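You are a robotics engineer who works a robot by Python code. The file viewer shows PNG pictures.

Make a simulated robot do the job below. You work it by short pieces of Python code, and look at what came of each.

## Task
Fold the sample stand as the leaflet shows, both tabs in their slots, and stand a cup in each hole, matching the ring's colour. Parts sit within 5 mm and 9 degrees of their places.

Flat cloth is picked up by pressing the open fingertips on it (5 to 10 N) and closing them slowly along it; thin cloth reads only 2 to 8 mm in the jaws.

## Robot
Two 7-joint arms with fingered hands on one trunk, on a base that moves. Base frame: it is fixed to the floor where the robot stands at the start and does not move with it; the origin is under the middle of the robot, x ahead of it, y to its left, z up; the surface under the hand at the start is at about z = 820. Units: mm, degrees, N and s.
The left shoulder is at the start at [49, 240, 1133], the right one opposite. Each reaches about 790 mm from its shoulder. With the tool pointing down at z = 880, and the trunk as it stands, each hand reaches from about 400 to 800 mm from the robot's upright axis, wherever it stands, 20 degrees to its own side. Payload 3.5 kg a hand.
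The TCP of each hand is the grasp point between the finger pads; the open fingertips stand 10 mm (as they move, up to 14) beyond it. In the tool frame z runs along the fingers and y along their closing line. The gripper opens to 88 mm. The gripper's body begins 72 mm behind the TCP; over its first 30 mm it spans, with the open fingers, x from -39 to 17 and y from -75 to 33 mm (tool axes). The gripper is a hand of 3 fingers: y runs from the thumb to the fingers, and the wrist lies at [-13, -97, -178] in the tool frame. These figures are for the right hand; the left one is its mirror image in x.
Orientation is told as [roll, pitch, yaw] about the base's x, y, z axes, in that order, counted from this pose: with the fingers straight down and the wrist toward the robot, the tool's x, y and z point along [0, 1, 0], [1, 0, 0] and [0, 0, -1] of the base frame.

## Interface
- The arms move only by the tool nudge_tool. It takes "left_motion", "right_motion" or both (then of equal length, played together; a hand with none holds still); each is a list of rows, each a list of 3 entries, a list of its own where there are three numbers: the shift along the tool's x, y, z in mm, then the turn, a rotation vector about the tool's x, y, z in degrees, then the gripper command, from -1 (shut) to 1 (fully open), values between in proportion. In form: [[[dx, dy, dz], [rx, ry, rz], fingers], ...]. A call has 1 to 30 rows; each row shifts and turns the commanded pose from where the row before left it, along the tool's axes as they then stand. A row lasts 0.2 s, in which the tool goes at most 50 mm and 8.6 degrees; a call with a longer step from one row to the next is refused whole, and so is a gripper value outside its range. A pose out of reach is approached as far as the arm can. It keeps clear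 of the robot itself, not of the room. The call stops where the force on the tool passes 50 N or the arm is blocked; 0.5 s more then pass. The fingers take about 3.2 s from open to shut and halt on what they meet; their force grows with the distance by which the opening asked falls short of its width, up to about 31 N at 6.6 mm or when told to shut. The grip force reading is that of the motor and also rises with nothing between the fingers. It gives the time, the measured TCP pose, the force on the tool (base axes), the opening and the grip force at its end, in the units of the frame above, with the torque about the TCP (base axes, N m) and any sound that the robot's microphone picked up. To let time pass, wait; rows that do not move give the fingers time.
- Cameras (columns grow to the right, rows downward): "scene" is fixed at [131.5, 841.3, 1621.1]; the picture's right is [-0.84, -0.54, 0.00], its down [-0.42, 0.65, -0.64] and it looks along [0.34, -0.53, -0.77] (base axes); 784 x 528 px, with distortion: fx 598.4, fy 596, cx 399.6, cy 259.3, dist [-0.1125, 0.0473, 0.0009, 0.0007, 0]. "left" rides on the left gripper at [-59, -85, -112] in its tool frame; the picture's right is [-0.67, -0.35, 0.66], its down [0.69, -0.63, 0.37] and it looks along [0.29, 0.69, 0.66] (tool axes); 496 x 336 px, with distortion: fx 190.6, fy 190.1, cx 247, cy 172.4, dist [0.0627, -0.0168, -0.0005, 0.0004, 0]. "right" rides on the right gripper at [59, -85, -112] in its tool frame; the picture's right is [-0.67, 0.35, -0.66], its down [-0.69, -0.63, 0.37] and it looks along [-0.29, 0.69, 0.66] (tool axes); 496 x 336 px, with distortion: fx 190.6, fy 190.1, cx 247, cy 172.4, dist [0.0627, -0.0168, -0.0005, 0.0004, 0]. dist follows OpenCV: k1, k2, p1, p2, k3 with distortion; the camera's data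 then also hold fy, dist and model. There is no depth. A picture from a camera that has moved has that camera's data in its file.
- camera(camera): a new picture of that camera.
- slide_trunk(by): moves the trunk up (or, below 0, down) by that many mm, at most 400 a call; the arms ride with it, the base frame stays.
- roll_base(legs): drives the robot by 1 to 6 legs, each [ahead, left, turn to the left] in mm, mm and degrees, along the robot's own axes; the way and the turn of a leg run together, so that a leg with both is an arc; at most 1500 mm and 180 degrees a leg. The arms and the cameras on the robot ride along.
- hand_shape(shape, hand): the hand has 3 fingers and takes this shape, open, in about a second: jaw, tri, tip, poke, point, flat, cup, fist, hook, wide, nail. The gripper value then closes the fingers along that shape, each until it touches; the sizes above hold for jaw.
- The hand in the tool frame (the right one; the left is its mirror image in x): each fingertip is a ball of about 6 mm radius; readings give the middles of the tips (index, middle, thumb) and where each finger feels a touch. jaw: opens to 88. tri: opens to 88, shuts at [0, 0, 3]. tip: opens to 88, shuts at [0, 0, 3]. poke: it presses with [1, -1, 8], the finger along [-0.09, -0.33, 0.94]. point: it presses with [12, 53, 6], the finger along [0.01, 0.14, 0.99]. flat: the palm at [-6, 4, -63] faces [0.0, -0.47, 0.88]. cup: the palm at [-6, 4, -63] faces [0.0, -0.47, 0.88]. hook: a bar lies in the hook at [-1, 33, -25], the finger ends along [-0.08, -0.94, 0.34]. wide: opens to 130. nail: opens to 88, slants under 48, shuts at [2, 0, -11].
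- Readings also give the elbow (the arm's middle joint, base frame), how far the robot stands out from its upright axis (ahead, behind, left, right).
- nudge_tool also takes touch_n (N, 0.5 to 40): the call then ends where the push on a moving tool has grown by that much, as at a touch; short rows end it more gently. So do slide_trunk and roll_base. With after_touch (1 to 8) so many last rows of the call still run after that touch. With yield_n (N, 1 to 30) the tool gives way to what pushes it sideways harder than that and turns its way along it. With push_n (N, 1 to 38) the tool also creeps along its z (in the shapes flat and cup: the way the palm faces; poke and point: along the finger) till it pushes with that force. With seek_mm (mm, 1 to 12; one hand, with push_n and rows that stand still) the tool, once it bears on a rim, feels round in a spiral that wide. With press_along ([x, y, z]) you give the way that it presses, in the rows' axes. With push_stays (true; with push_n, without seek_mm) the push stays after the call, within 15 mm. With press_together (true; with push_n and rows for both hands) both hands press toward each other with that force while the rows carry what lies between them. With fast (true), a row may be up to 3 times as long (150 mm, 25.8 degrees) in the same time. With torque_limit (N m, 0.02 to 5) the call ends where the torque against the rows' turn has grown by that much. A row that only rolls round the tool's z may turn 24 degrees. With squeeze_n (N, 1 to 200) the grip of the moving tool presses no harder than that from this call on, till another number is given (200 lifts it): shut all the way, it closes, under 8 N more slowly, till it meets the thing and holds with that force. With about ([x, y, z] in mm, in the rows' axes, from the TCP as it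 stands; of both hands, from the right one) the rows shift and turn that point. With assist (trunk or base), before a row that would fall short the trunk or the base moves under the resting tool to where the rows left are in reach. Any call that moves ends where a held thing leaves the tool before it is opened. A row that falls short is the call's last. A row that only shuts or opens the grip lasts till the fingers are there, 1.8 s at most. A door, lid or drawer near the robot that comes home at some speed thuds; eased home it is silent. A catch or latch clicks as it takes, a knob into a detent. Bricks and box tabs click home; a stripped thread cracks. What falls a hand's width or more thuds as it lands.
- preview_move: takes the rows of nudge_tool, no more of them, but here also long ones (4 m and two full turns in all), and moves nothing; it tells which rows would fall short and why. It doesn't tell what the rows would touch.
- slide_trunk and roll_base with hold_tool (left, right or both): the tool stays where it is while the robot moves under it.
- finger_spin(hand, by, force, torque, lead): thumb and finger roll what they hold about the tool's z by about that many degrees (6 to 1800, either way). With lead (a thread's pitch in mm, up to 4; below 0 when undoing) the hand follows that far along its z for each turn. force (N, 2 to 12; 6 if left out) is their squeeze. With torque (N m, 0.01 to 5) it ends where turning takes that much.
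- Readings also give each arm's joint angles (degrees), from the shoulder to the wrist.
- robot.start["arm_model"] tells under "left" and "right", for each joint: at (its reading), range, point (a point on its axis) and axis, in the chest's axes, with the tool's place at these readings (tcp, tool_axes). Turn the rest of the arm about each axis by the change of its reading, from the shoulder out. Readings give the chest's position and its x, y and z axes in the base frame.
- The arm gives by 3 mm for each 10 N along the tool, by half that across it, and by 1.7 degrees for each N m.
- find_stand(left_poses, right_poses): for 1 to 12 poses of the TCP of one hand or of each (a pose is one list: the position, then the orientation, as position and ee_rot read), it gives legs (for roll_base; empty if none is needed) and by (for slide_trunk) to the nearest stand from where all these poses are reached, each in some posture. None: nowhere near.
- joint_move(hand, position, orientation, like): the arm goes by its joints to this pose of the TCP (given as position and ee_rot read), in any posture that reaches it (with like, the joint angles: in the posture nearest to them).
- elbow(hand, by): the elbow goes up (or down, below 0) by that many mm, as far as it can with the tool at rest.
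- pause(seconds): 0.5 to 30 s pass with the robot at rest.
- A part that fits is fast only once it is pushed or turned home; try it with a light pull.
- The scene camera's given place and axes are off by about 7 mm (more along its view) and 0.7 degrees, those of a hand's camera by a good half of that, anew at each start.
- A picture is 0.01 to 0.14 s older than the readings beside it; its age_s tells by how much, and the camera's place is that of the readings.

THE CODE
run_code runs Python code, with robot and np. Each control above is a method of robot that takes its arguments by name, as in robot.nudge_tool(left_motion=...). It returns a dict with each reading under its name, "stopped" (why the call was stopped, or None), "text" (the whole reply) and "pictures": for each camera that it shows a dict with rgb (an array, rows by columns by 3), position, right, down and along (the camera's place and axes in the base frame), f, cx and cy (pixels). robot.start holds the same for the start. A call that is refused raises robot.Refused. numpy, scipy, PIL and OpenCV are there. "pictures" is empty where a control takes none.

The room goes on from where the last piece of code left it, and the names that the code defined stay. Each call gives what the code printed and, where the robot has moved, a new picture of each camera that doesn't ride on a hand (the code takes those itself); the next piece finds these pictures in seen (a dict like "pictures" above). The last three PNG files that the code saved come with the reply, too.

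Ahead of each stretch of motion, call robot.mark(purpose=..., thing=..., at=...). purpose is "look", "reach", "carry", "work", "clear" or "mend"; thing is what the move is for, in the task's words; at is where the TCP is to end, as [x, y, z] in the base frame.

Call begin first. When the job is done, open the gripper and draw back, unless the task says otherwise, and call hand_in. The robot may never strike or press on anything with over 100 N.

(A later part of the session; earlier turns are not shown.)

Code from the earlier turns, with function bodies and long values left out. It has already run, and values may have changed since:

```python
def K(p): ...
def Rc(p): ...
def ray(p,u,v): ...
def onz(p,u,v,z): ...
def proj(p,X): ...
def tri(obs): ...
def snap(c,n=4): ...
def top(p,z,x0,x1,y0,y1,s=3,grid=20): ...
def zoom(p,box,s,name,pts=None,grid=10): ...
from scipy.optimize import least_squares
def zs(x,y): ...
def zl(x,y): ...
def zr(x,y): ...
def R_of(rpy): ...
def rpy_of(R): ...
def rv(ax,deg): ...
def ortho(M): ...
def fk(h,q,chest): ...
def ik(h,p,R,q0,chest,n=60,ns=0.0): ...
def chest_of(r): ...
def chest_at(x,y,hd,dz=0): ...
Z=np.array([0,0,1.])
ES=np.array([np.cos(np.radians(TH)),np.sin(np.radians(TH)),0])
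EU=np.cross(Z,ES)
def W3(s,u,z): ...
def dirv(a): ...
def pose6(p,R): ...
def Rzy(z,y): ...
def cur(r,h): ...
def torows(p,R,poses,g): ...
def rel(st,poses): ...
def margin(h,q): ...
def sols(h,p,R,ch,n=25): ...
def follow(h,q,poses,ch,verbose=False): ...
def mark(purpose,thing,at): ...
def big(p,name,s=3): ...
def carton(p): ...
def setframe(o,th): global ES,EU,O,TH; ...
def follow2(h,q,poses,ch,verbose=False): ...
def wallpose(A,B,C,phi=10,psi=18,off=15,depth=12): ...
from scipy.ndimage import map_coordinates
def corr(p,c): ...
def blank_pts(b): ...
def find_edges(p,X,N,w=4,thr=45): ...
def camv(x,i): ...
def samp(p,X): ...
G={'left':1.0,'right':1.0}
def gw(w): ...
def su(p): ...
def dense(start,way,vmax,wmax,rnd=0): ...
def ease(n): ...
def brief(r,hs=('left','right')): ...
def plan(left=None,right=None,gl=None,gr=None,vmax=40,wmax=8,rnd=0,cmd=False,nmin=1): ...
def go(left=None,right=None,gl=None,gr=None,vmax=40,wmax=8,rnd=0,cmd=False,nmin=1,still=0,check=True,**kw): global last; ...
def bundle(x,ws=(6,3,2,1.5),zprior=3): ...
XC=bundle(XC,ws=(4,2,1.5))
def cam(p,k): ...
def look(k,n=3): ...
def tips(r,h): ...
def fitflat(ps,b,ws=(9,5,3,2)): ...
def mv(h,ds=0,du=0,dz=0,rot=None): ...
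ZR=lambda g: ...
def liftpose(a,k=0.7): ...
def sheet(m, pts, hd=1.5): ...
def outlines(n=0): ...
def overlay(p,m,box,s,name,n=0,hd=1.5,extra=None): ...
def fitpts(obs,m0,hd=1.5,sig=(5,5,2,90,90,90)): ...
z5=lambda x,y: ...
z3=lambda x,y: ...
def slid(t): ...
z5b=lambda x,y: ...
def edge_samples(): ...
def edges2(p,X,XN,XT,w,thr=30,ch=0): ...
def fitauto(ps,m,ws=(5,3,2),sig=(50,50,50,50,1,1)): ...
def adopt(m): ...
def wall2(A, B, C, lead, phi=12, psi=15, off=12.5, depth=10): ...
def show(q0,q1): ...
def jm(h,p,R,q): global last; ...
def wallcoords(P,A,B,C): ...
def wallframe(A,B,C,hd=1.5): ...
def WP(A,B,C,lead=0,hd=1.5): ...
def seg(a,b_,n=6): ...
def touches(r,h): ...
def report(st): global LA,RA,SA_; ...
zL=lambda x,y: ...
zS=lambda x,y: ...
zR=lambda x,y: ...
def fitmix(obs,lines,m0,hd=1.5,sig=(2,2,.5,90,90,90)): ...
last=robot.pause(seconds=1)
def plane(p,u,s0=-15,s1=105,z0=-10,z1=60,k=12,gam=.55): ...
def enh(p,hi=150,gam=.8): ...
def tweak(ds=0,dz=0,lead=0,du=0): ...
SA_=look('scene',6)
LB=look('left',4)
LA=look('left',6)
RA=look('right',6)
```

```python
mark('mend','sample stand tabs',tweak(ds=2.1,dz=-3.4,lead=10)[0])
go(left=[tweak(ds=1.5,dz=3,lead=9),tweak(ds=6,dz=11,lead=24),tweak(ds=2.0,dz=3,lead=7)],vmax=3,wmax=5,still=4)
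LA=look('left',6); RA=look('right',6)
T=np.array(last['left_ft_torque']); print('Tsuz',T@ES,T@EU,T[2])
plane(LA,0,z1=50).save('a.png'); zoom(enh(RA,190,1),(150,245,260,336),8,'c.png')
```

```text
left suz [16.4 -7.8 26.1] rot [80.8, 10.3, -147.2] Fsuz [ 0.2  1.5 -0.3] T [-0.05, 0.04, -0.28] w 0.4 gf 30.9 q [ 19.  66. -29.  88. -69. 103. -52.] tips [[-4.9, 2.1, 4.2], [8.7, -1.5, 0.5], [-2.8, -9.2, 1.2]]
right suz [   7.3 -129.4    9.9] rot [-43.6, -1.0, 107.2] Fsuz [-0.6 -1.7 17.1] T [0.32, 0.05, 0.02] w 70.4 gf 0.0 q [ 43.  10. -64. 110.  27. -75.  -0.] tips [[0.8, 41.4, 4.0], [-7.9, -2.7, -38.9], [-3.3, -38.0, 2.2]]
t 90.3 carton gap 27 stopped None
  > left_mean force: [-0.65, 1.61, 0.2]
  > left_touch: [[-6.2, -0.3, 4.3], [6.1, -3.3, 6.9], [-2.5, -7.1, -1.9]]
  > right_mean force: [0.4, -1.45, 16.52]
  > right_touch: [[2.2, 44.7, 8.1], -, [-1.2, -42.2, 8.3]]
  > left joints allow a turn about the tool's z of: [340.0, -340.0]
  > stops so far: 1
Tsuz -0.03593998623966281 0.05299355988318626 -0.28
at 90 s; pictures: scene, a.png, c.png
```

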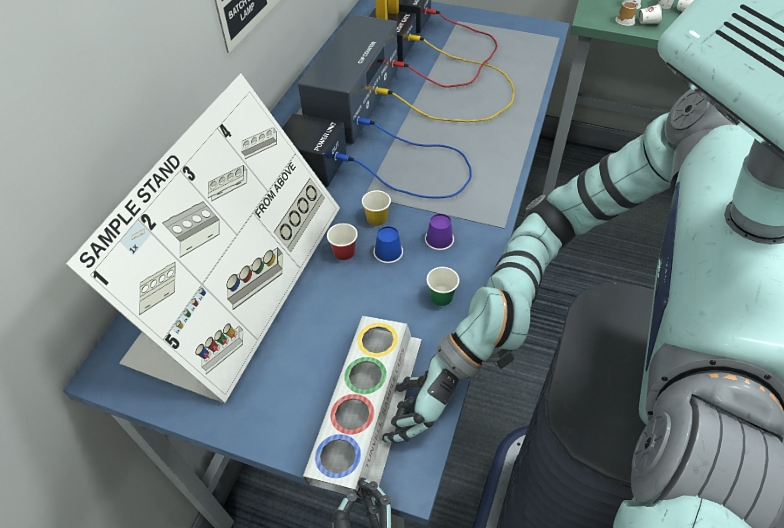

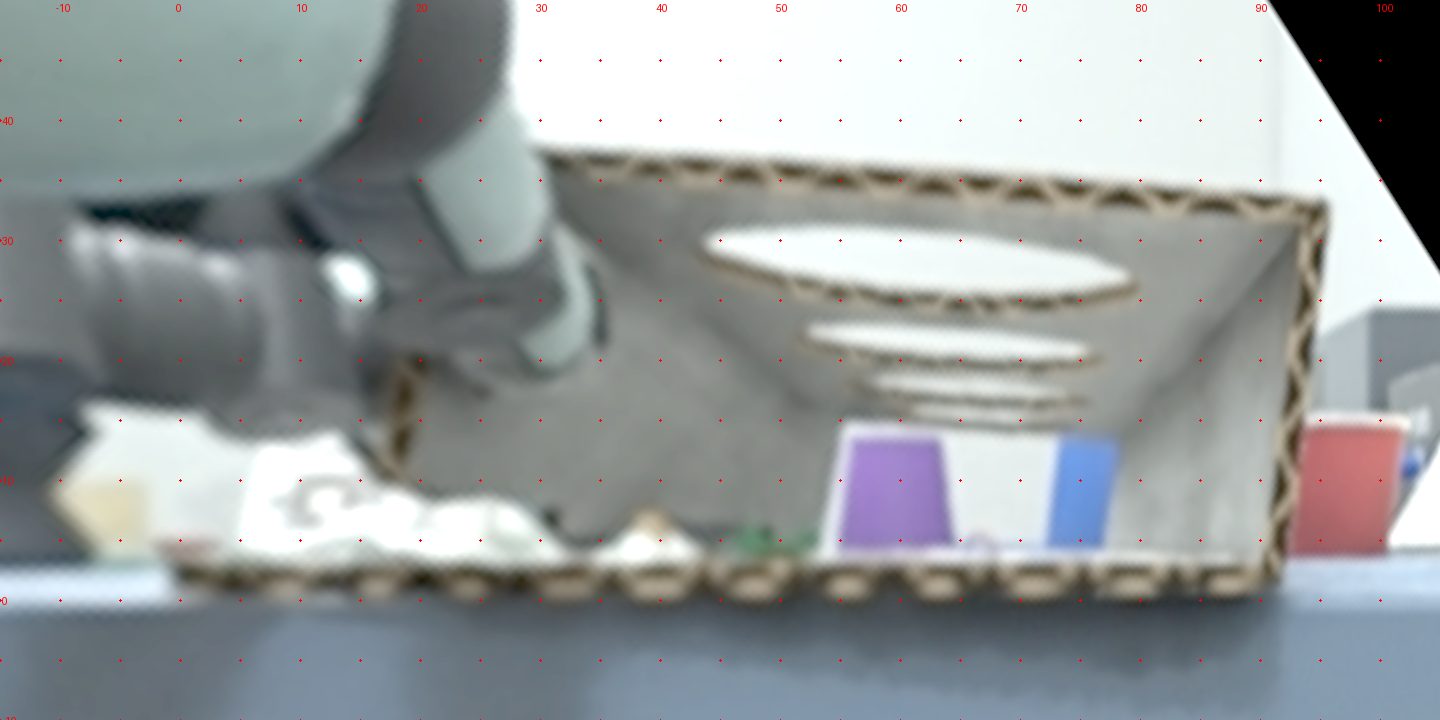

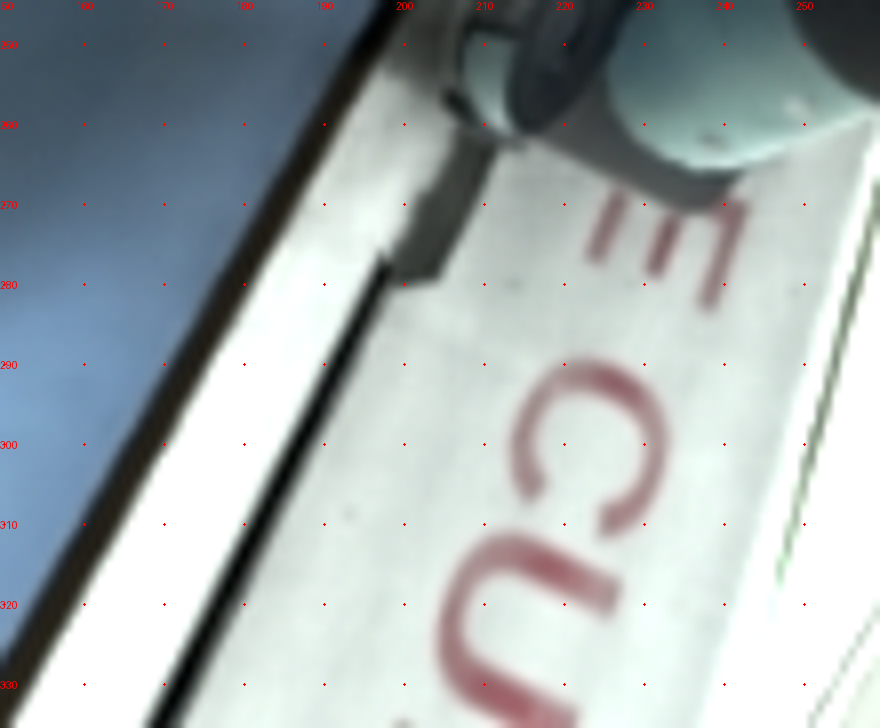

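```python
go(left=[tweak(ds=-.4,dz=-2.5,lead=7.5)],vmax=1.5,wmax=3,still=2)
LA=look('left',6); RA=look('right',6)
T=np.array(last['left_ft_torque']); print('Tsuz',T@ES,T@EU,T[2])
plane(LA,0,z1=50).save('a.png'); zoom(enh(RA,190,1),(150,245,260,336),8,'c.png')
```

```text
left suz [16.4 -7.7 22.2] rot [83.2, 17.1, -146.8] Fsuz [ 0.3  2.  -1. ] T [-0.03, 0.13, -0.21] w 0.4 gf 30.9 q [ 17.  66. -27.  90. -70. 100. -57.] tips [[-6.3, 2.2, 3.9], [8.9, 0.2, 1.0], [-0.2, -9.3, 2.0]]
right suz [   7.1 -129.3    9.9] rot [-43.6, -1.0, 107.2] Fsuz [-1.  -1.8 16.4] T [0.37, 0.03, 0.09] w 70.3 gf 0.1 q [ 43.  10. -64. 110.  27. -76.  -0.] tips [[0.8, 41.4, 4.0], [-7.9, -2.7, -38.9], [-3.3, -38.0, 2.2]]
t 92.0 carton gap 25 stopped None
  > left_mean force: [-0.45, 1.79, -1.29]
  > left_touch: [[-6.4, -0.3, 3.3], [5.2, -2.0, 6.8], [0.5, -7.2, -1.4]]
  > right_mean force: [-0.19, -1.42, 16.86]
  > right_touch: [[1.7, 45.6, 7.8], -, [-0.2, -41.9, 8.5]]
  > left joints allow a turn about the tool's z of: [330.0, -340.0]
  > stops so far: 1
Tsuz 0.009772673067108877 0.13305823860672217 -0.21
at 92 s; pictures: scene, a.png, c.png
```

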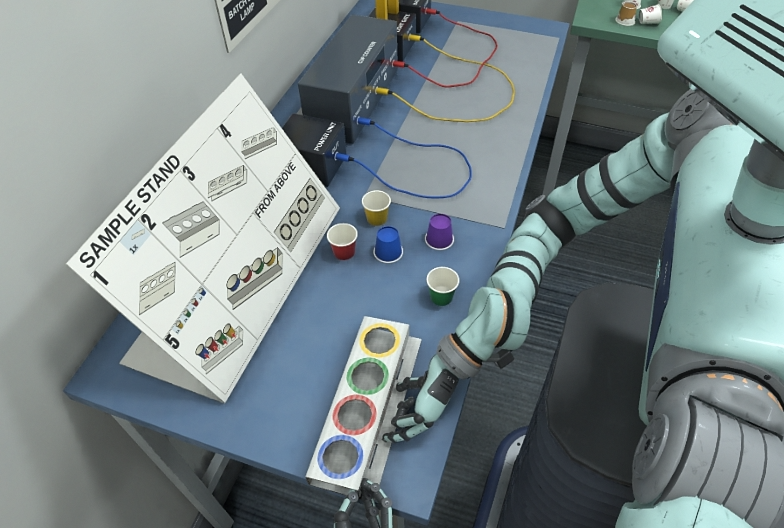

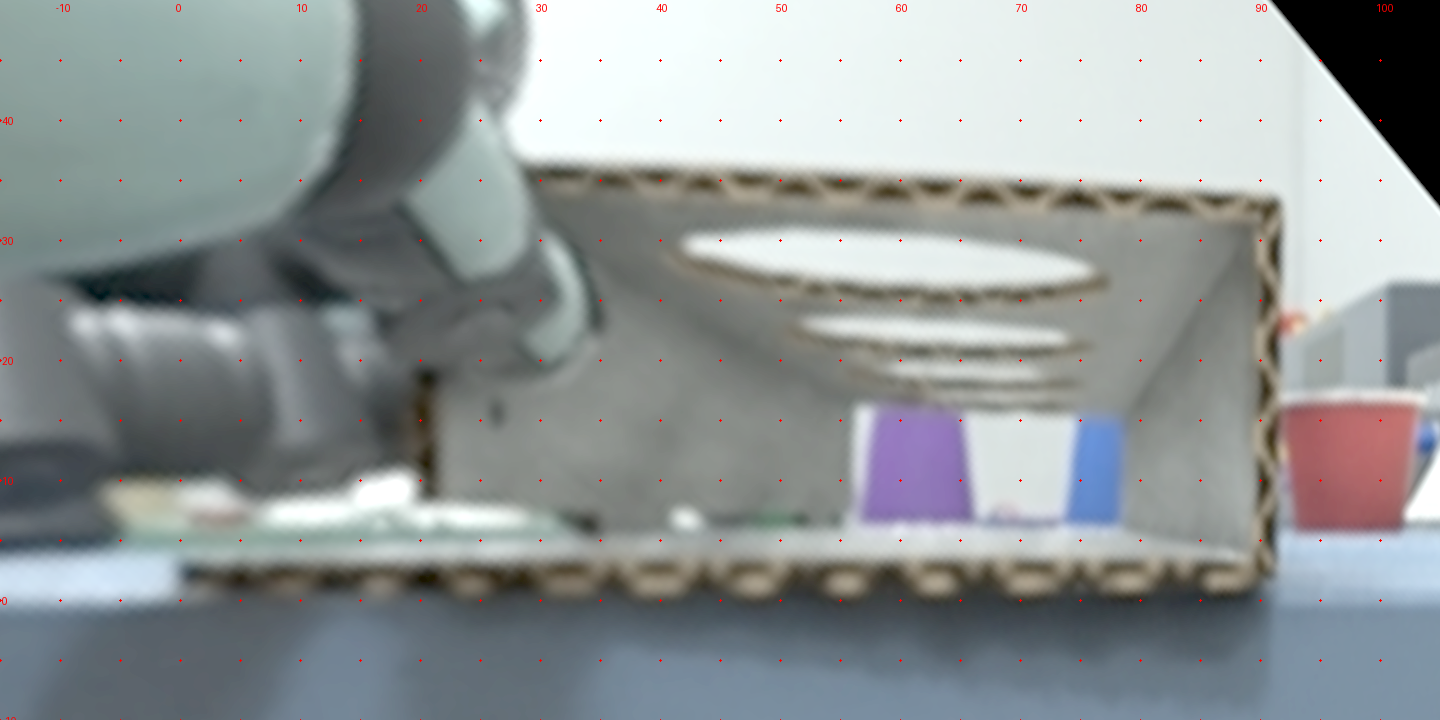

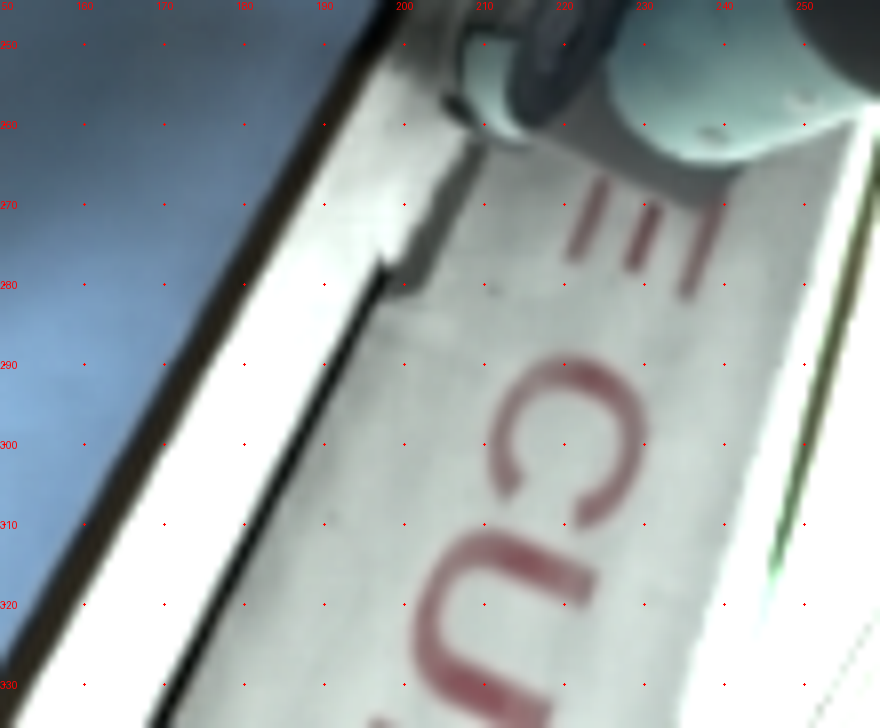

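```python
go(left=[tweak(ds=-.4,dz=-.8,lead=-3),tweak(ds=-.4,dz=-6,lead=-4)],vmax=1,wmax=1.5,still=2)
LB=look('left',4); plane(LB,0,z1=50).save('b.png')
go(left=[tweak(ds=0,dz=-4.5,lead=-4)],vmax=1.2,wmax=1.5,still=4)
LA=look('left',6); RA=look('right',6)
T=np.array(last['left_ft_torque']); print('Tsuz',T@ES,T@EU,T[2])
plane(LA,0,z1=50).save('a.png'); zoom(enh(RA,190,1),(150,245,260,336),8,'c.png')
```

```text
left suz [13.6 -7.4 17.2] rot [82.1, 13.9, -147.0] Fsuz [-1.3  2.2  4.2] T [-0.07, 0.04, -0.22] w 0.4 gf 31.1 q [ 18.  66. -28.  88. -70. 102. -56.] tips [[-5.0, 2.3, 3.7], [10.3, -0.6, 1.2], [1.0, -10.0, 2.2]]
right suz [   7.2 -129.5    9.7] rot [-43.5, -1.0, 107.2] Fsuz [ 0.2 -1.2 16.2] T [0.37, 0.06, 0.01] w 70.2 gf 0.0 q [ 43.  10. -64. 110.  27. -75.  -0.] tips [[0.0, 40.6, 1.4], [-7.9, -2.7, -38.9], [-3.3, -38.0, 2.2]]
t 94.4 carton gap 25 stopped None
  > left_mean force: [-1.85, 1.2, 3.32]
  > left_touch: [[-6.4, -1.0, 3.5], [8.5, -2.1, 6.2], [1.2, -6.7, -1.0]]
  > right_mean force: [0.55, -1.26, 15.69]
  > right_touch: [[2.6, 45.4, 7.8], -, [-0.4, -41.9, 8.9]]
  > left joints allow a turn about the tool's z of: [340.0, -340.0]
  > heard: click, click
  > stops so far: 1
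left suz [14.8 -7.8 16.7] rot [81.2, 9.8, -147.1] Fsuz [-1.9  2.2 14.1] T [-0.09, 0.12, -0.2] w 0.4 gf 31.2 q [ 19.  65. -30.  86. -70. 104. -54.] tips [[-5.3, 1.0, 2.9], [7.8, 0.9, 1.8], [2.4, -9.3, 2.6]]
right suz [   7.2 -129.7    9.8] rot [-43.6, -1.0, 107.1] Fsuz [ 0.7 -1.1 16.4] T [0.37, 0.02, 0.05] w 70.3 gf 0.1 q [ 43.  10. -64. 110.  27. -75.  -0.] tips [[0.3, 40.6, 3.3], [-7.9, -2.7, -38.9], [-3.3, -37.3, 2.0]]
t 96.5 carton gap 25 stopped None
  > left_mean force: [-2.55, 2.07, 14.59]
  > left_touch: [[-5.2, -0.6, 4.4], [6.3, -0.9, 7.3], [3.3, -6.4, -1.0]]
  > right_mean force: [1.73, -0.74, 16.21]
  > right_touch: [[2.2, 44.9, 8.4], -, [0.1, -42.1, 8.8]]
  > left joints allow a turn about the tool's z of: [340.0, -210.0]
  > stops so far: 1
Tsuz -0.05050178739249197 0.14124294485093242 -0.2
at 97 s; pictures: scene, b.png, a.png, c.png
```

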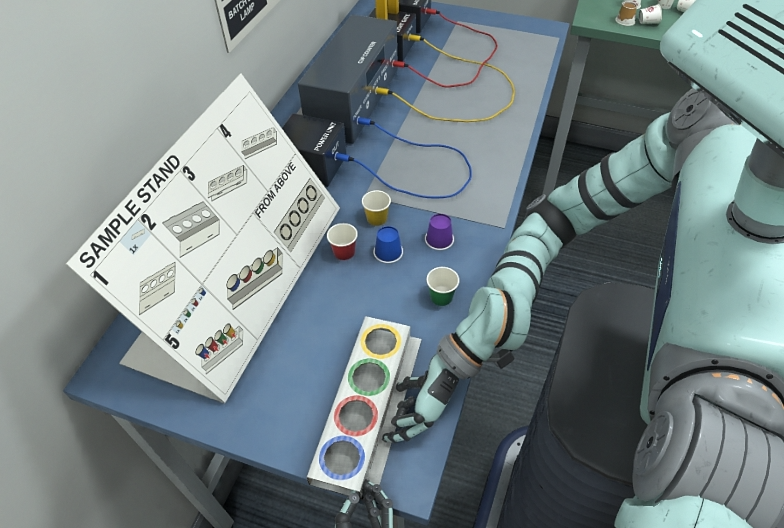

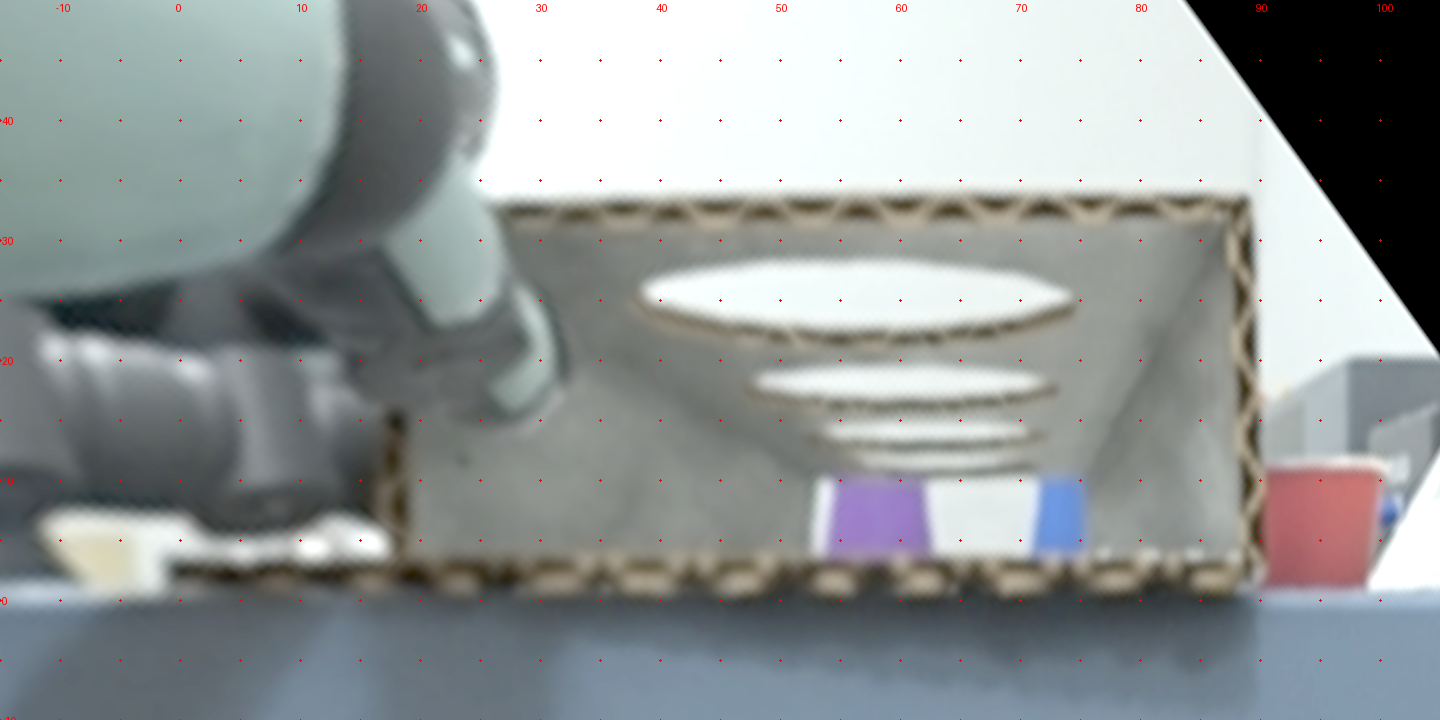

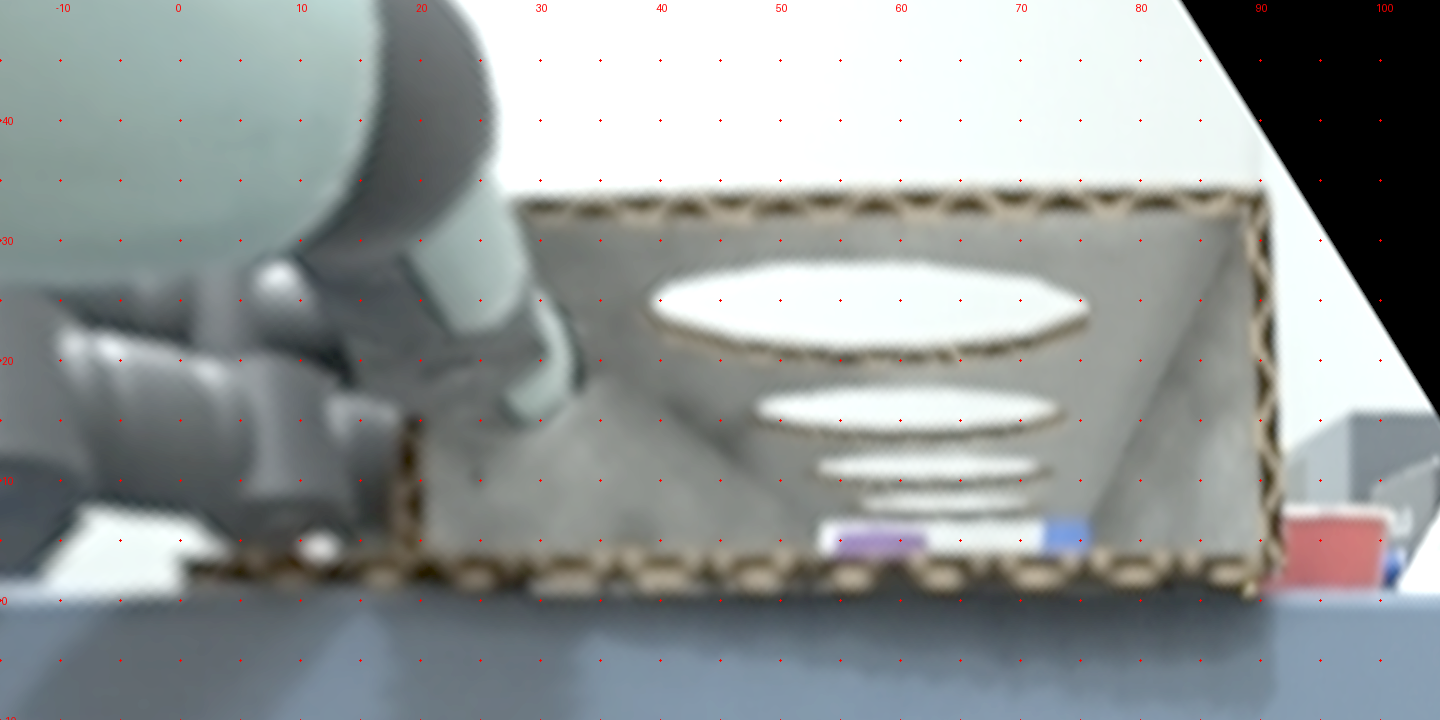

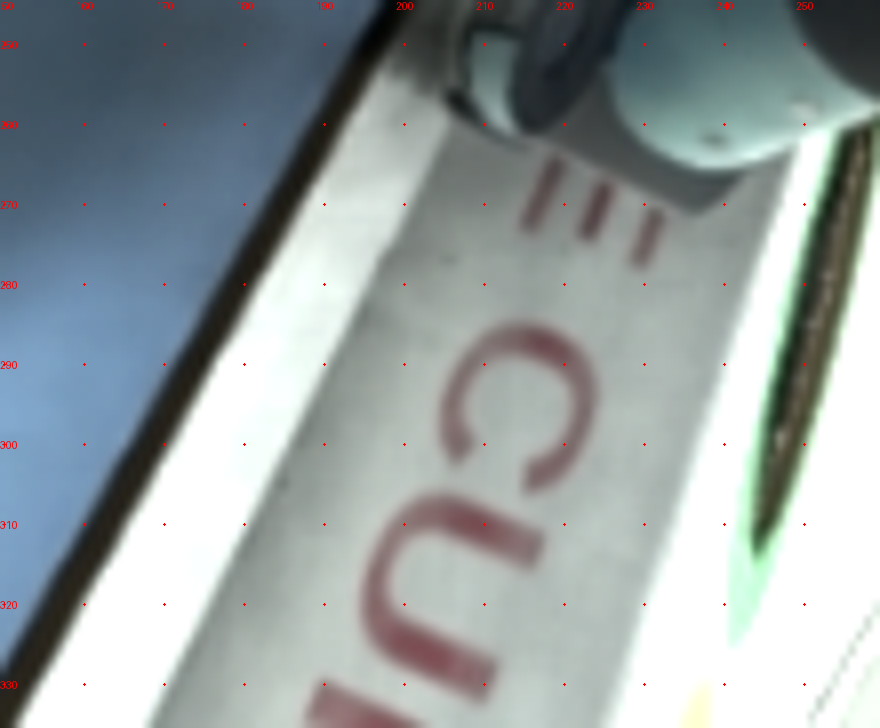

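```python
RSEAT=RA
def shift(a,b_,box):
    u0,v0,u1,v1=box; vv,uu=np.mgrid[v0:v1,u0:u1].astype(float); ga=a['rgb'][...,1].astype(float); gb=b_['rgb'][...,1].astype(float)
    t=ga[v0:v1,u0:u1]; t=(t-t.mean())/t.std(); best=[]
    for d in np.arange(-4,12,.05):
        w=map_coordinates(gb,[vv+d*.28,uu+d*.96],order=1,mode='nearest'); best.append((((w-w.mean())/w.std()*t).mean(),d))
    return max(best)[1]
def rise(p): return round((shift(RSEAT,p,(200,283,226,309))-shift(RSEAT,p,(166,275,184,295)))/1.65,2)
mark('work','sample stand tabs',tweak(dz=2)[0])
go(left=[tweak(dz=5.7)],vmax=1.2,still=4); RA=look('right',4); print('rise',rise(RA))
go(left=[tweak(dz=1.0)],vmax=.5,still=4); RA=look('right',4); print('rise',rise(RA))
LA=look('left',6); T=np.array(last['left_ft_torque']); print('Tsuz',T@ES,T@EU,T[2])
plane(LA,0,z1=50).save('a.png'); zoom(enh(RA,190,1),(150,245,260,336),8,'c.png')
```

```text
left suz [15.8 -8.9 18.3] rot [80.6, 9.8, -147.2] Fsuz [-2.1  0.1  0.8] T [0.02, 0.08, -0.19] w 0.4 gf 30.9 q [ 19.  66. -30.  87. -69. 104. -53.] tips [[-5.3, 1.0, 2.9], [8.7, 1.0, 1.7], [0.7, -8.9, 2.1]]
right suz [   7.4 -129.5    9.8] rot [-43.5, -0.7, 107.1] Fsuz [ 1.1 -0.5 16.1] T [0.26, -0.01, 0.01] w 69.8 gf 0.0 q [ 43.  10. -64. 110.  28. -76.  -0.] tips [[0.8, 40.3, 1.5], [-7.9, -2.7, -38.9], [-2.9, -38.1, 2.1]]
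t 98.8 carton gap 26 stopped None
  > left_mean force: [-2.46, 0.53, 0.02]
  > left_touch: [[-6.1, -0.8, 4.2], [5.8, -1.8, 6.2], [0.5, -6.0, 0.1]]
  > right_mean force: [0.45, -0.96, 15.45]
  > right_touch: [[2.0, 45.4, 8.1], -, [-0.6, -41.6, 8.7]]
  > left joints allow a turn about the tool's z of: [340.0, -210.0]
  > stops so far: 1
rise 0.39
left suz [15.4 -8.9 19.9] rot [80.6, 9.8, -147.2] Fsuz [-2.7  0.5  1.1] T [-0.04, 0.04, -0.19] w 0.4 gf 31.0 q [ 19.  66. -29.  87. -69. 103. -53.] tips [[-4.9, 2.1, 3.2], [8.7, 1.0, 1.7], [0.2, -8.6, 2.7]]
right suz [   7.3 -129.6    9.9] rot [-43.5, -0.8, 107.1] Fsuz [ 1.1 -1.2 16.3] T [0.34, 0.0, 0.05] w 70.2 gf 0.0 q [ 43.  10. -64. 110.  27. -75.  -0.] tips [[0.4, 40.4, 3.0], [-7.9, -2.7, -38.9], [-2.9, -38.1, 2.1]]
t 100.1 carton gap 28 stopped None
  > left_mean force: [-2.51, 0.04, 0.03]
  > left_touch: [[-6.1, -1.0, 4.1], [6.3, -2.4, 6.2], [0.7, -6.0, -0.9]]
  > right_mean force: [0.49, -1.08, 15.82]
  > right_touch: [[1.7, 44.9, 8.0], -, [0.0, -41.8, 9.4]]
  > left joints allow a turn about the tool's z of: [340.0, -210.0]
  > stops so far: 1
rise 0.91
Tsuz -0.026386957685246733 0.05003727075008187 -0.19
at 100 s; pictures: scene, a.png, c.png
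```

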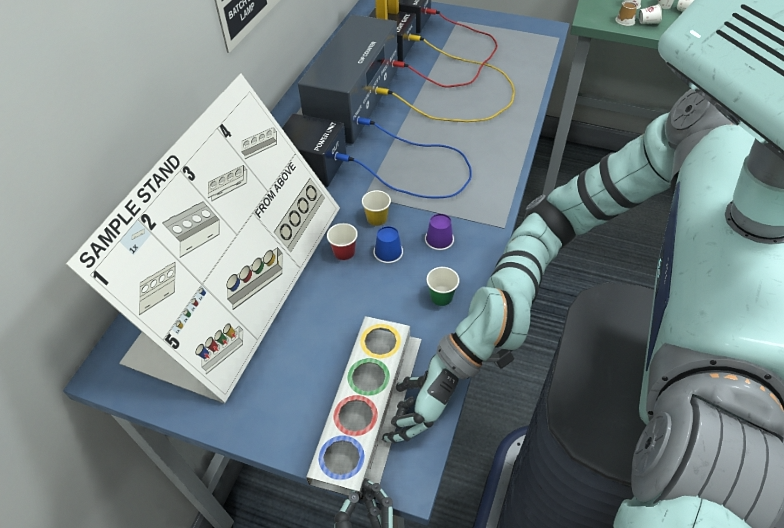

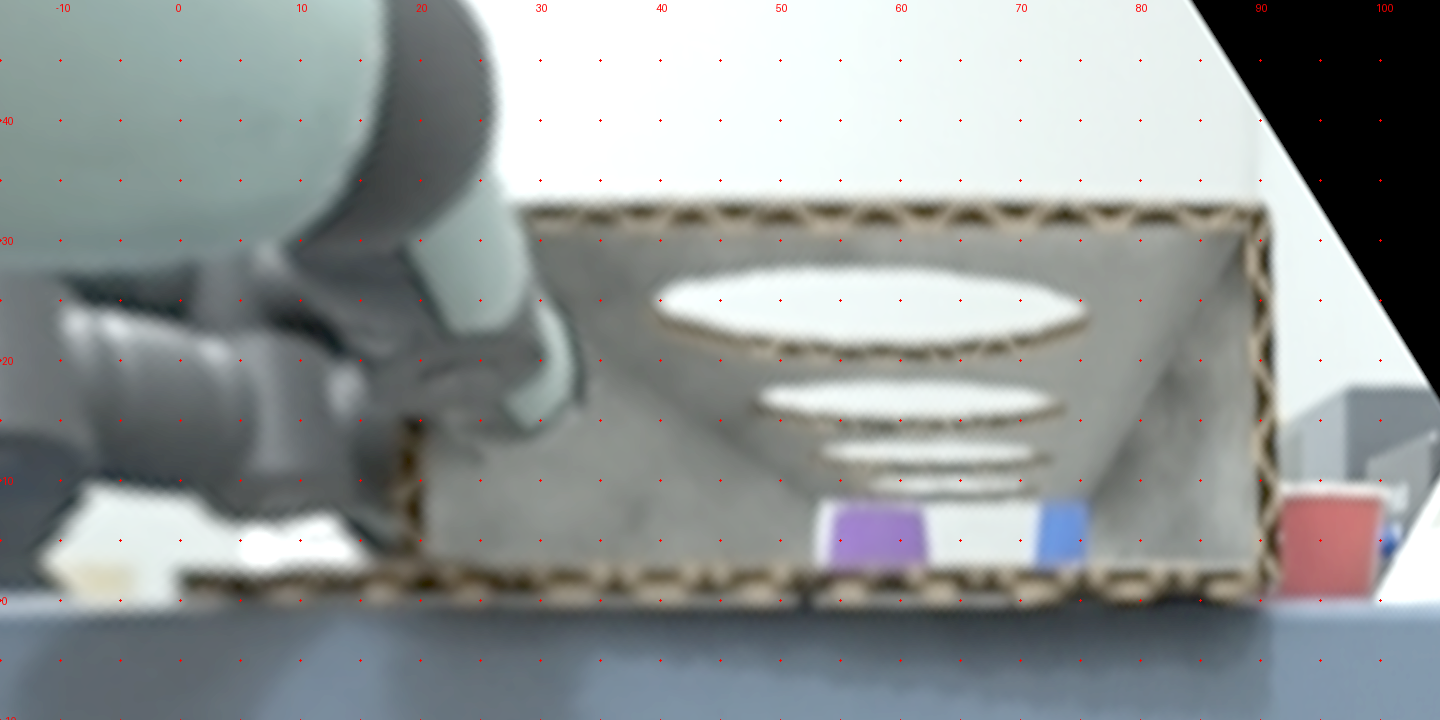

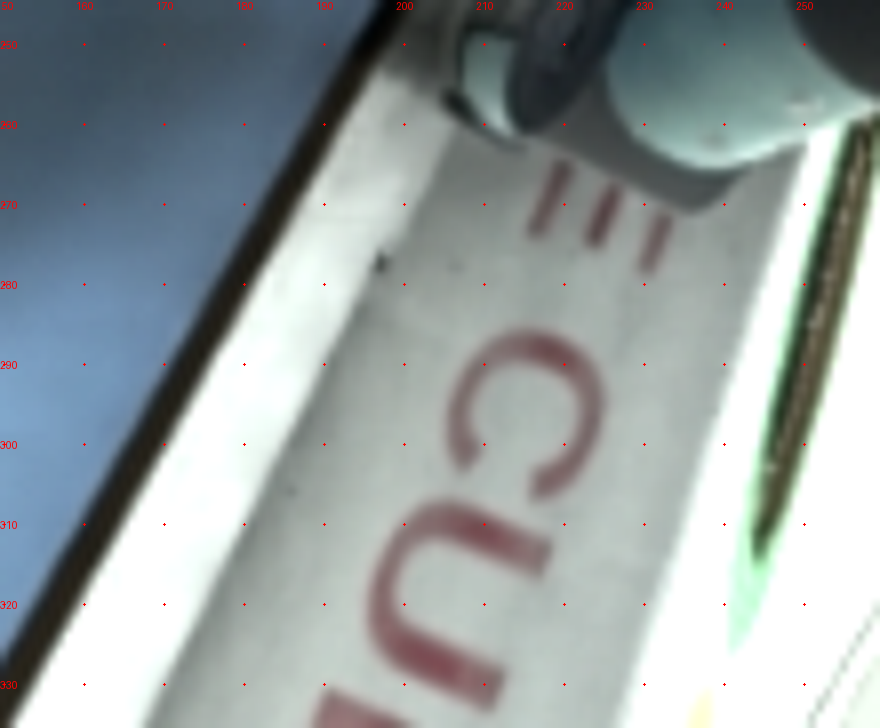

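```python
for i in range(2):
    go(left=[tweak(dz=0.7)],vmax=.5,still=5); RA=look('right',4); print('rise',rise(RA))
    if last['left_mean force'][2]<-1.0: break
LA=look('left',6); T=np.array(last['left_ft_torque']); print('Tsuz',T@ES,T@EU,T[2])
plane(LA,0,z1=50).save('a.png'); zoom(enh(RA,190,1),(150,245,260,336),8,'c.png')
```

```text
left suz [15.4 -8.8 19.8] rot [80.6, 9.8, -147.2] Fsuz [-0.7 -0.6  0. ] T [0.0, 0.06, -0.19] w 0.4 gf 31.4 q [ 19.  66. -29.  87. -69. 104. -53.] tips [[-4.9, 2.1, 3.2], [8.7, 1.0, 1.7], [0.2, -8.6, 2.7]]
right suz [   7.3 -129.6    9.9] rot [-43.5, -0.8, 107.1] Fsuz [ 0.  -1.7 16.9] T [0.31, 0.01, 0.02] w 70.2 gf 0.1 q [ 43.  10. -64. 110.  27. -76.  -0.] tips [[0.4, 40.4, 3.0], [-7.9, -2.7, -38.9], [-3.4, -37.0, 2.3]]
t 101.6 carton gap 28 stopped None
  > left_mean force: [-0.99, -1.35, 0.65]
  > left_touch: [[-6.1, -1.4, 3.6], [5.7, -2.6, 6.1], [-0.1, -7.0, -1.4]]
  > right_mean force: [0.62, -0.94, 16.36]
  > right_touch: [[1.8, 45.0, 7.8], -, [0.0, -42.6, 9.2]]
  > left joints allow a turn about the tool's z of: [340.0, -210.0]
  > stops so far: 1
rise 0.76
left suz [15.6 -8.8 19.6] rot [80.6, 9.9, -147.2] Fsuz [-1.4 -1.9 -0.9] T [0.03, 0.06, -0.21] w 0.4 gf 30.5 q [ 19.  66. -29.  87. -69. 104. -53.] tips [[-4.9, 2.1, 3.2], [8.8, 1.1, 0.7], [0.2, -8.6, 2.7]]
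right suz [   7.3 -129.6    9.8] rot [-43.5, -0.9, 107.1] Fsuz [ 0.5 -0.5 16.4] T [0.23, 0.0, 0.01] w 70.3 gf 0.0 q [ 43.  10. -64. 110.  27. -76.  -0.] tips [[-0.9, 40.5, 2.2], [-7.9, -2.7, -38.9], [-3.4, -37.0, 2.3]]
t 103.1 carton gap 28 stopped None
  > left_mean force: [-0.17, -1.3, -0.76]
  > left_touch: [[-5.0, -0.8, 3.9], [6.2, -1.7, 5.7], [-1.1, -5.7, -0.7]]
  > right_mean force: [0.28, -1.12, 16.12]
  > right_touch: [[1.7, 45.3, 7.8], -, [-0.3, -42.4, 8.5]]
  > left joints allow a turn about the tool's z of: [340.0, -210.0]
  > stops so far: 1
rise 1.76
Tsuz 0.04639682046187458 0.048449303927183274 -0.21
at 103 s; pictures: scene, a.png, c.png
```

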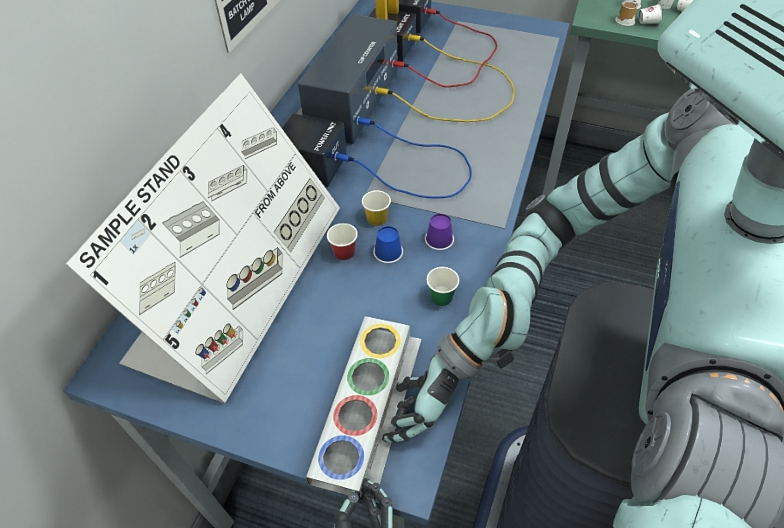

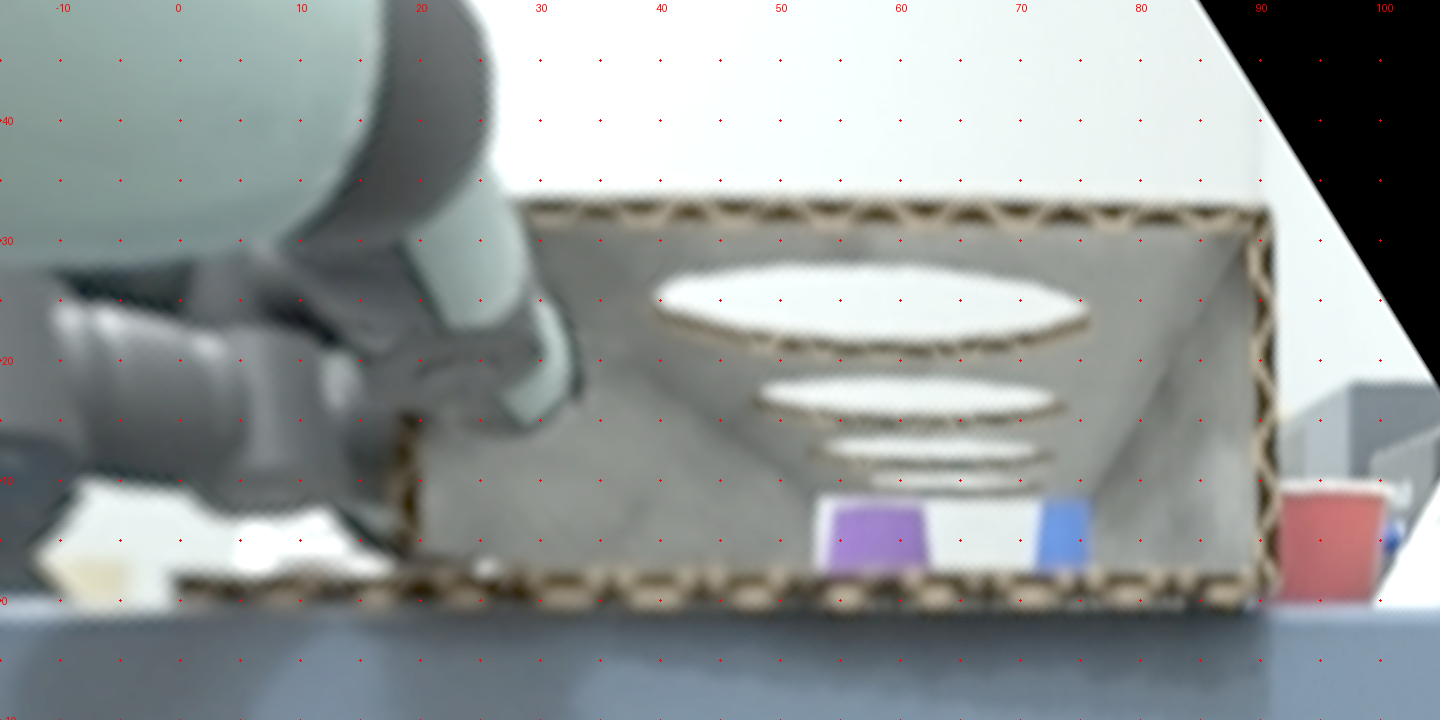

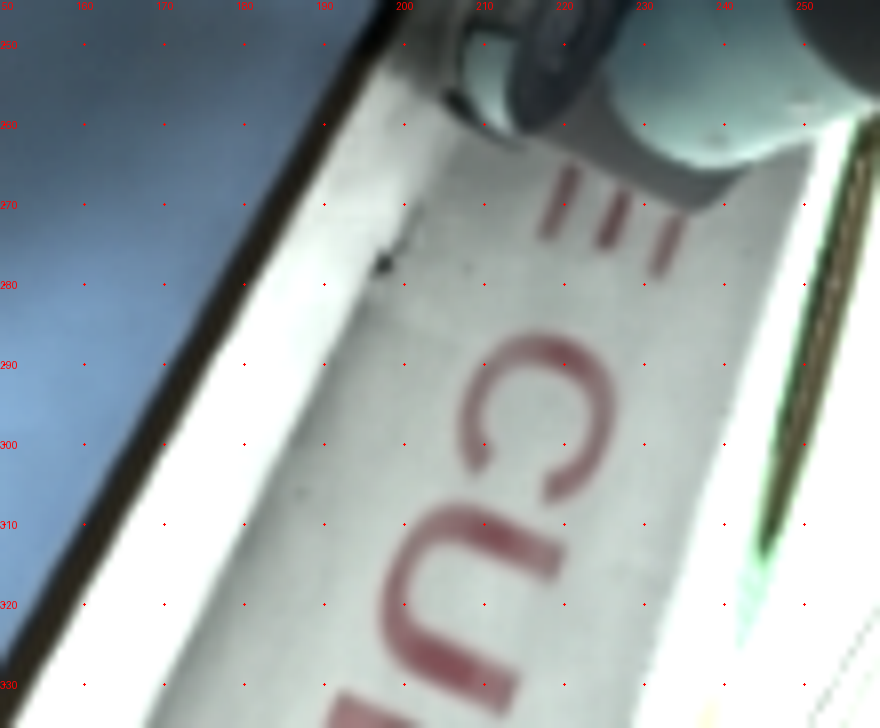

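```python
go(left=[tweak(dz=-3.8,lead=-3)],vmax=1.2,still=2); RA=look('right',4); print('rise',rise(RA))
mark('clear','sample stand',W3(15,50,25))
last=robot.nudge_tool(left_motion=[ZR(gw(16))]*4); G['left']=gw(16); brief(last)
RA=look('right',4); print('rise',rise(RA))
LA=look('left',6)
plane(LA,0,z1=50).save('a.png'); zoom(enh(RA,190,1),(150,245,260,336),8,'c.png')
```

```text
left suz [15.  -8.8 17. ] rot [80.3, 7.1, -147.2] Fsuz [-2.9 -0.2  4.9] T [0.0, -0.04, -0.17] w 0.4 gf 31.1 q [ 20.  65. -30.  86. -69. 105. -52.] tips [[-4.9, 0.2, 2.1], [8.8, 1.1, 0.7], [0.2, -8.6, 2.7]]
right suz [   7.1 -129.5    9.8] rot [-43.6, -0.8, 106.8] Fsuz [-0.  -1.  15.9] T [0.32, 0.01, -0.01] w 70.3 gf 0.1 q [ 43.  10. -64. 110.  27. -76.   0.] tips [[-0.9, 40.5, 2.2], [-7.9, -2.7, -38.9], [-3.4, -37.0, 2.3]]
t 104.5 carton gap 31 stopped None
  > left_mean force: [-2.52, -0.22, 5.14]
  > left_touch: [[-4.9, -1.6, 4.6], [10.5, -1.5, 7.0], [-0.2, -5.4, -1.3]]
  > right_mean force: [0.83, -0.11, 16.03]
  > right_touch: [[1.0, 45.4, 8.7], -, [0.2, -41.5, 9.7]]
  > left joints allow a turn about the tool's z of: [340.0, -200.0]
  > stops so far: 1
rise -0.09
left suz [15.4 -7.6 17.4] rot [80.5, 7.1, -147.5] Fsuz [0.8 0.5 0.1] T [-0.01, -0.01, 0.0] w 14.6 gf 0.0 q [ 20.  65. -31.  86. -69. 106. -53.] tips [[-4.6, 13.8, 3.4], [8.3, 12.5, 2.6], [0.7, -14.7, 2.5]]
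right suz [   7.2 -129.3    9.9] rot [-43.5, -0.7, 106.9] Fsuz [-1.2 -0.2 15.8] T [0.23, -0.01, -0.09] w 70.3 gf 0.1 q [ 43.  10. -64. 110.  27. -76.   0.] tips [[-0.9, 40.5, 2.2], [-7.9, -2.7, -38.9], [-2.9, -38.5, 1.9]]
t 107.2 carton gap 30 stopped None
  > left_mean force: [-0.48, -0.33, 0.22]
  > right_mean force: [0.3, -0.7, 16.33]
  > right_touch: [[1.4, 45.1, 7.7], -, [0.3, -43.0, 9.0]]
  > left joints allow a turn about the tool's z of: [340.0, -250.0]
  > stops so far: 1
rise 0.03
at 107 s; pictures: scene, a.png, c.png
```

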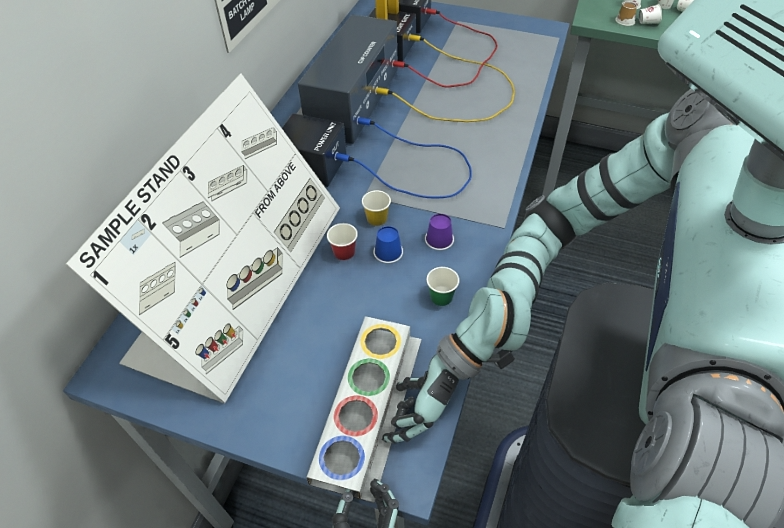

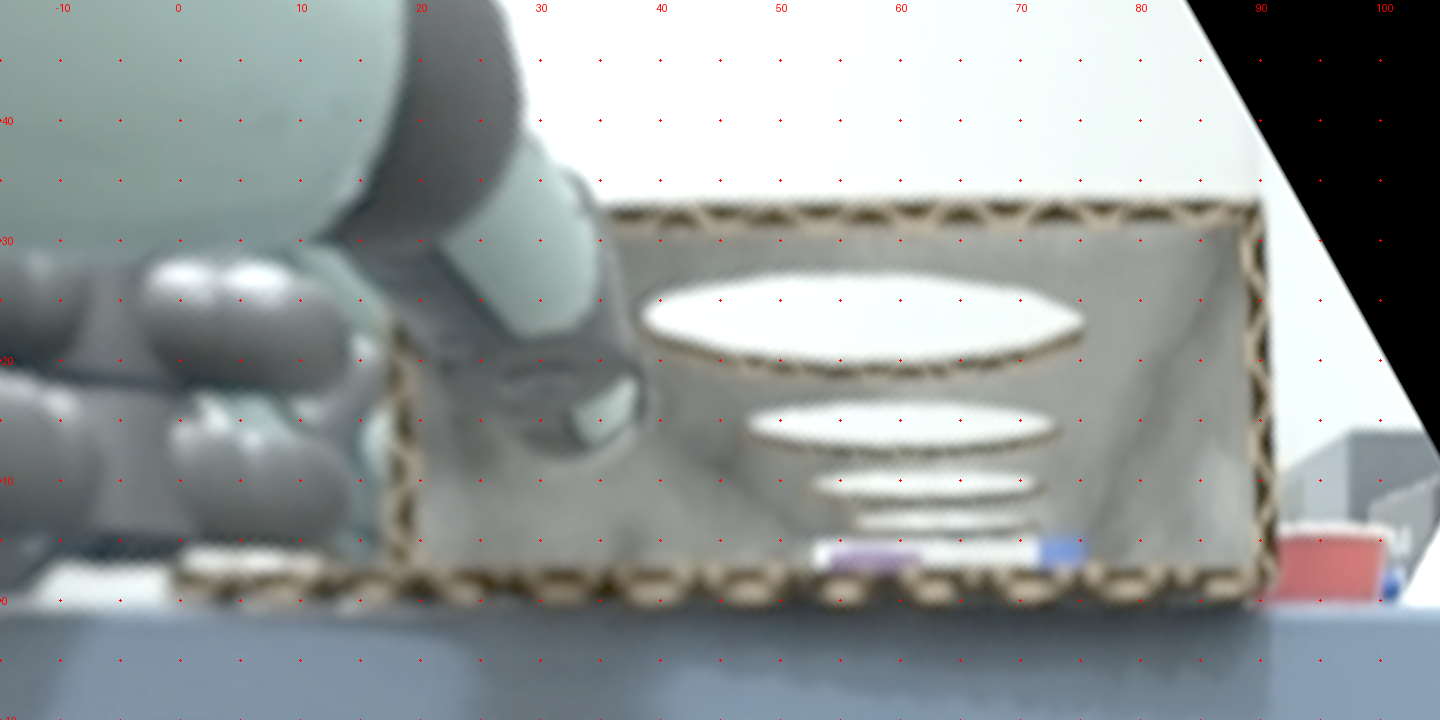

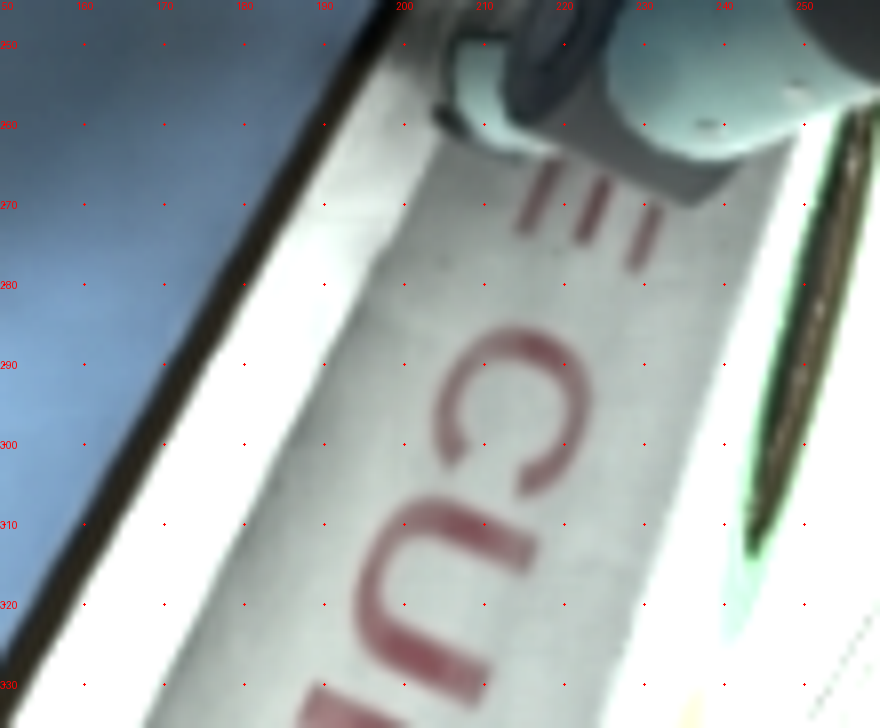

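```python
last=robot.pause(seconds=3); RB=look('right',4); print('rise',rise(RB))
LB=look('left',6); print('left view change',np.abs(LB['rgb'][170:300,230:390].astype(float)-LA['rgb'][170:300,230:390]).mean())
VS=[camv(XC,i) for i in (0,1,3,4,6,2,5)]
ang=np.radians(np.arange(0,360,10)); CIR=np.c_[np.cos(ang),np.sin(ang),0*ang]; TAN=np.cross(Z,CIR)
def fitrim(ps,c,ws=(4,2.5,1.5),sig=(50,50,50,50),thr=35):
    c=np.array(c,float); c0=c.copy()
    for w in ws:
        X=c[:3]+c[3]*CIR; E=[edges2(p,X,X+.3*CIR,X+.3*TAN,w,thr,lambda a:a.min(-1)) for p in ps]
        f=lambda v:np.concatenate([np.sum((proj(p,v[:3]+v[3]*CIR)-e)*n,1)[ok] for p,(e,n,ok) in zip(ps,E)]+[(v-c0)/sig])
        s=least_squares(f,c,loss='soft_l1',f_scale=.4); c=s.x
    print(c,np.median(np.abs(s.fun)).round(2),[int(e[2].sum()) for e in E]); return c
CUP={}
for k,c in dict(green=(389,313,866,26),red=(581,324,866,26),yellow=(578,224,866,26),blue=(517,281,821.5,26),purple=(457,207,821.5,26)).items():
    print(k,end=' '); CUP[k]=fitrim(VS[:5],c)
pts=np.concatenate([np.r_[c[:3]+c[3]*CIR,[c[0],c[1],820 if c[2]>850 else 867]+18*CIR] for c in CUP.values()])
zoom(VS[2],(40,0,180,150),8,'a.png',pts=pts); zoom(VS[6],(160,0,260,130),8,'b.png',pts=pts); zoom(VS[0],(315,180,475,315),8,'c.png',pts=pts)
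```

```text
rise 0.15
left view change 2.6389903846153846
green [389.53 316.66 866.79  26.25] 0.11 [36, 36, 0, 36, 28]
red [581.5  323.   866.81  26.5 ] 0.12 [36, 22, 22, 21, 0]
yellow [577.84 225.43 867.38  26.67] 0.2 [36, 36, 33, 29, 0]
blue [516.47 281.79 822.17  26.67] 0.2 [23, 22, 23, 22, 0]
purple [455.74 208.98 822.16  26.5 ] 0.11 [23, 23, 23, 22, 0]
at 110 s; pictures: scene, a.png, b.png, c.png
```

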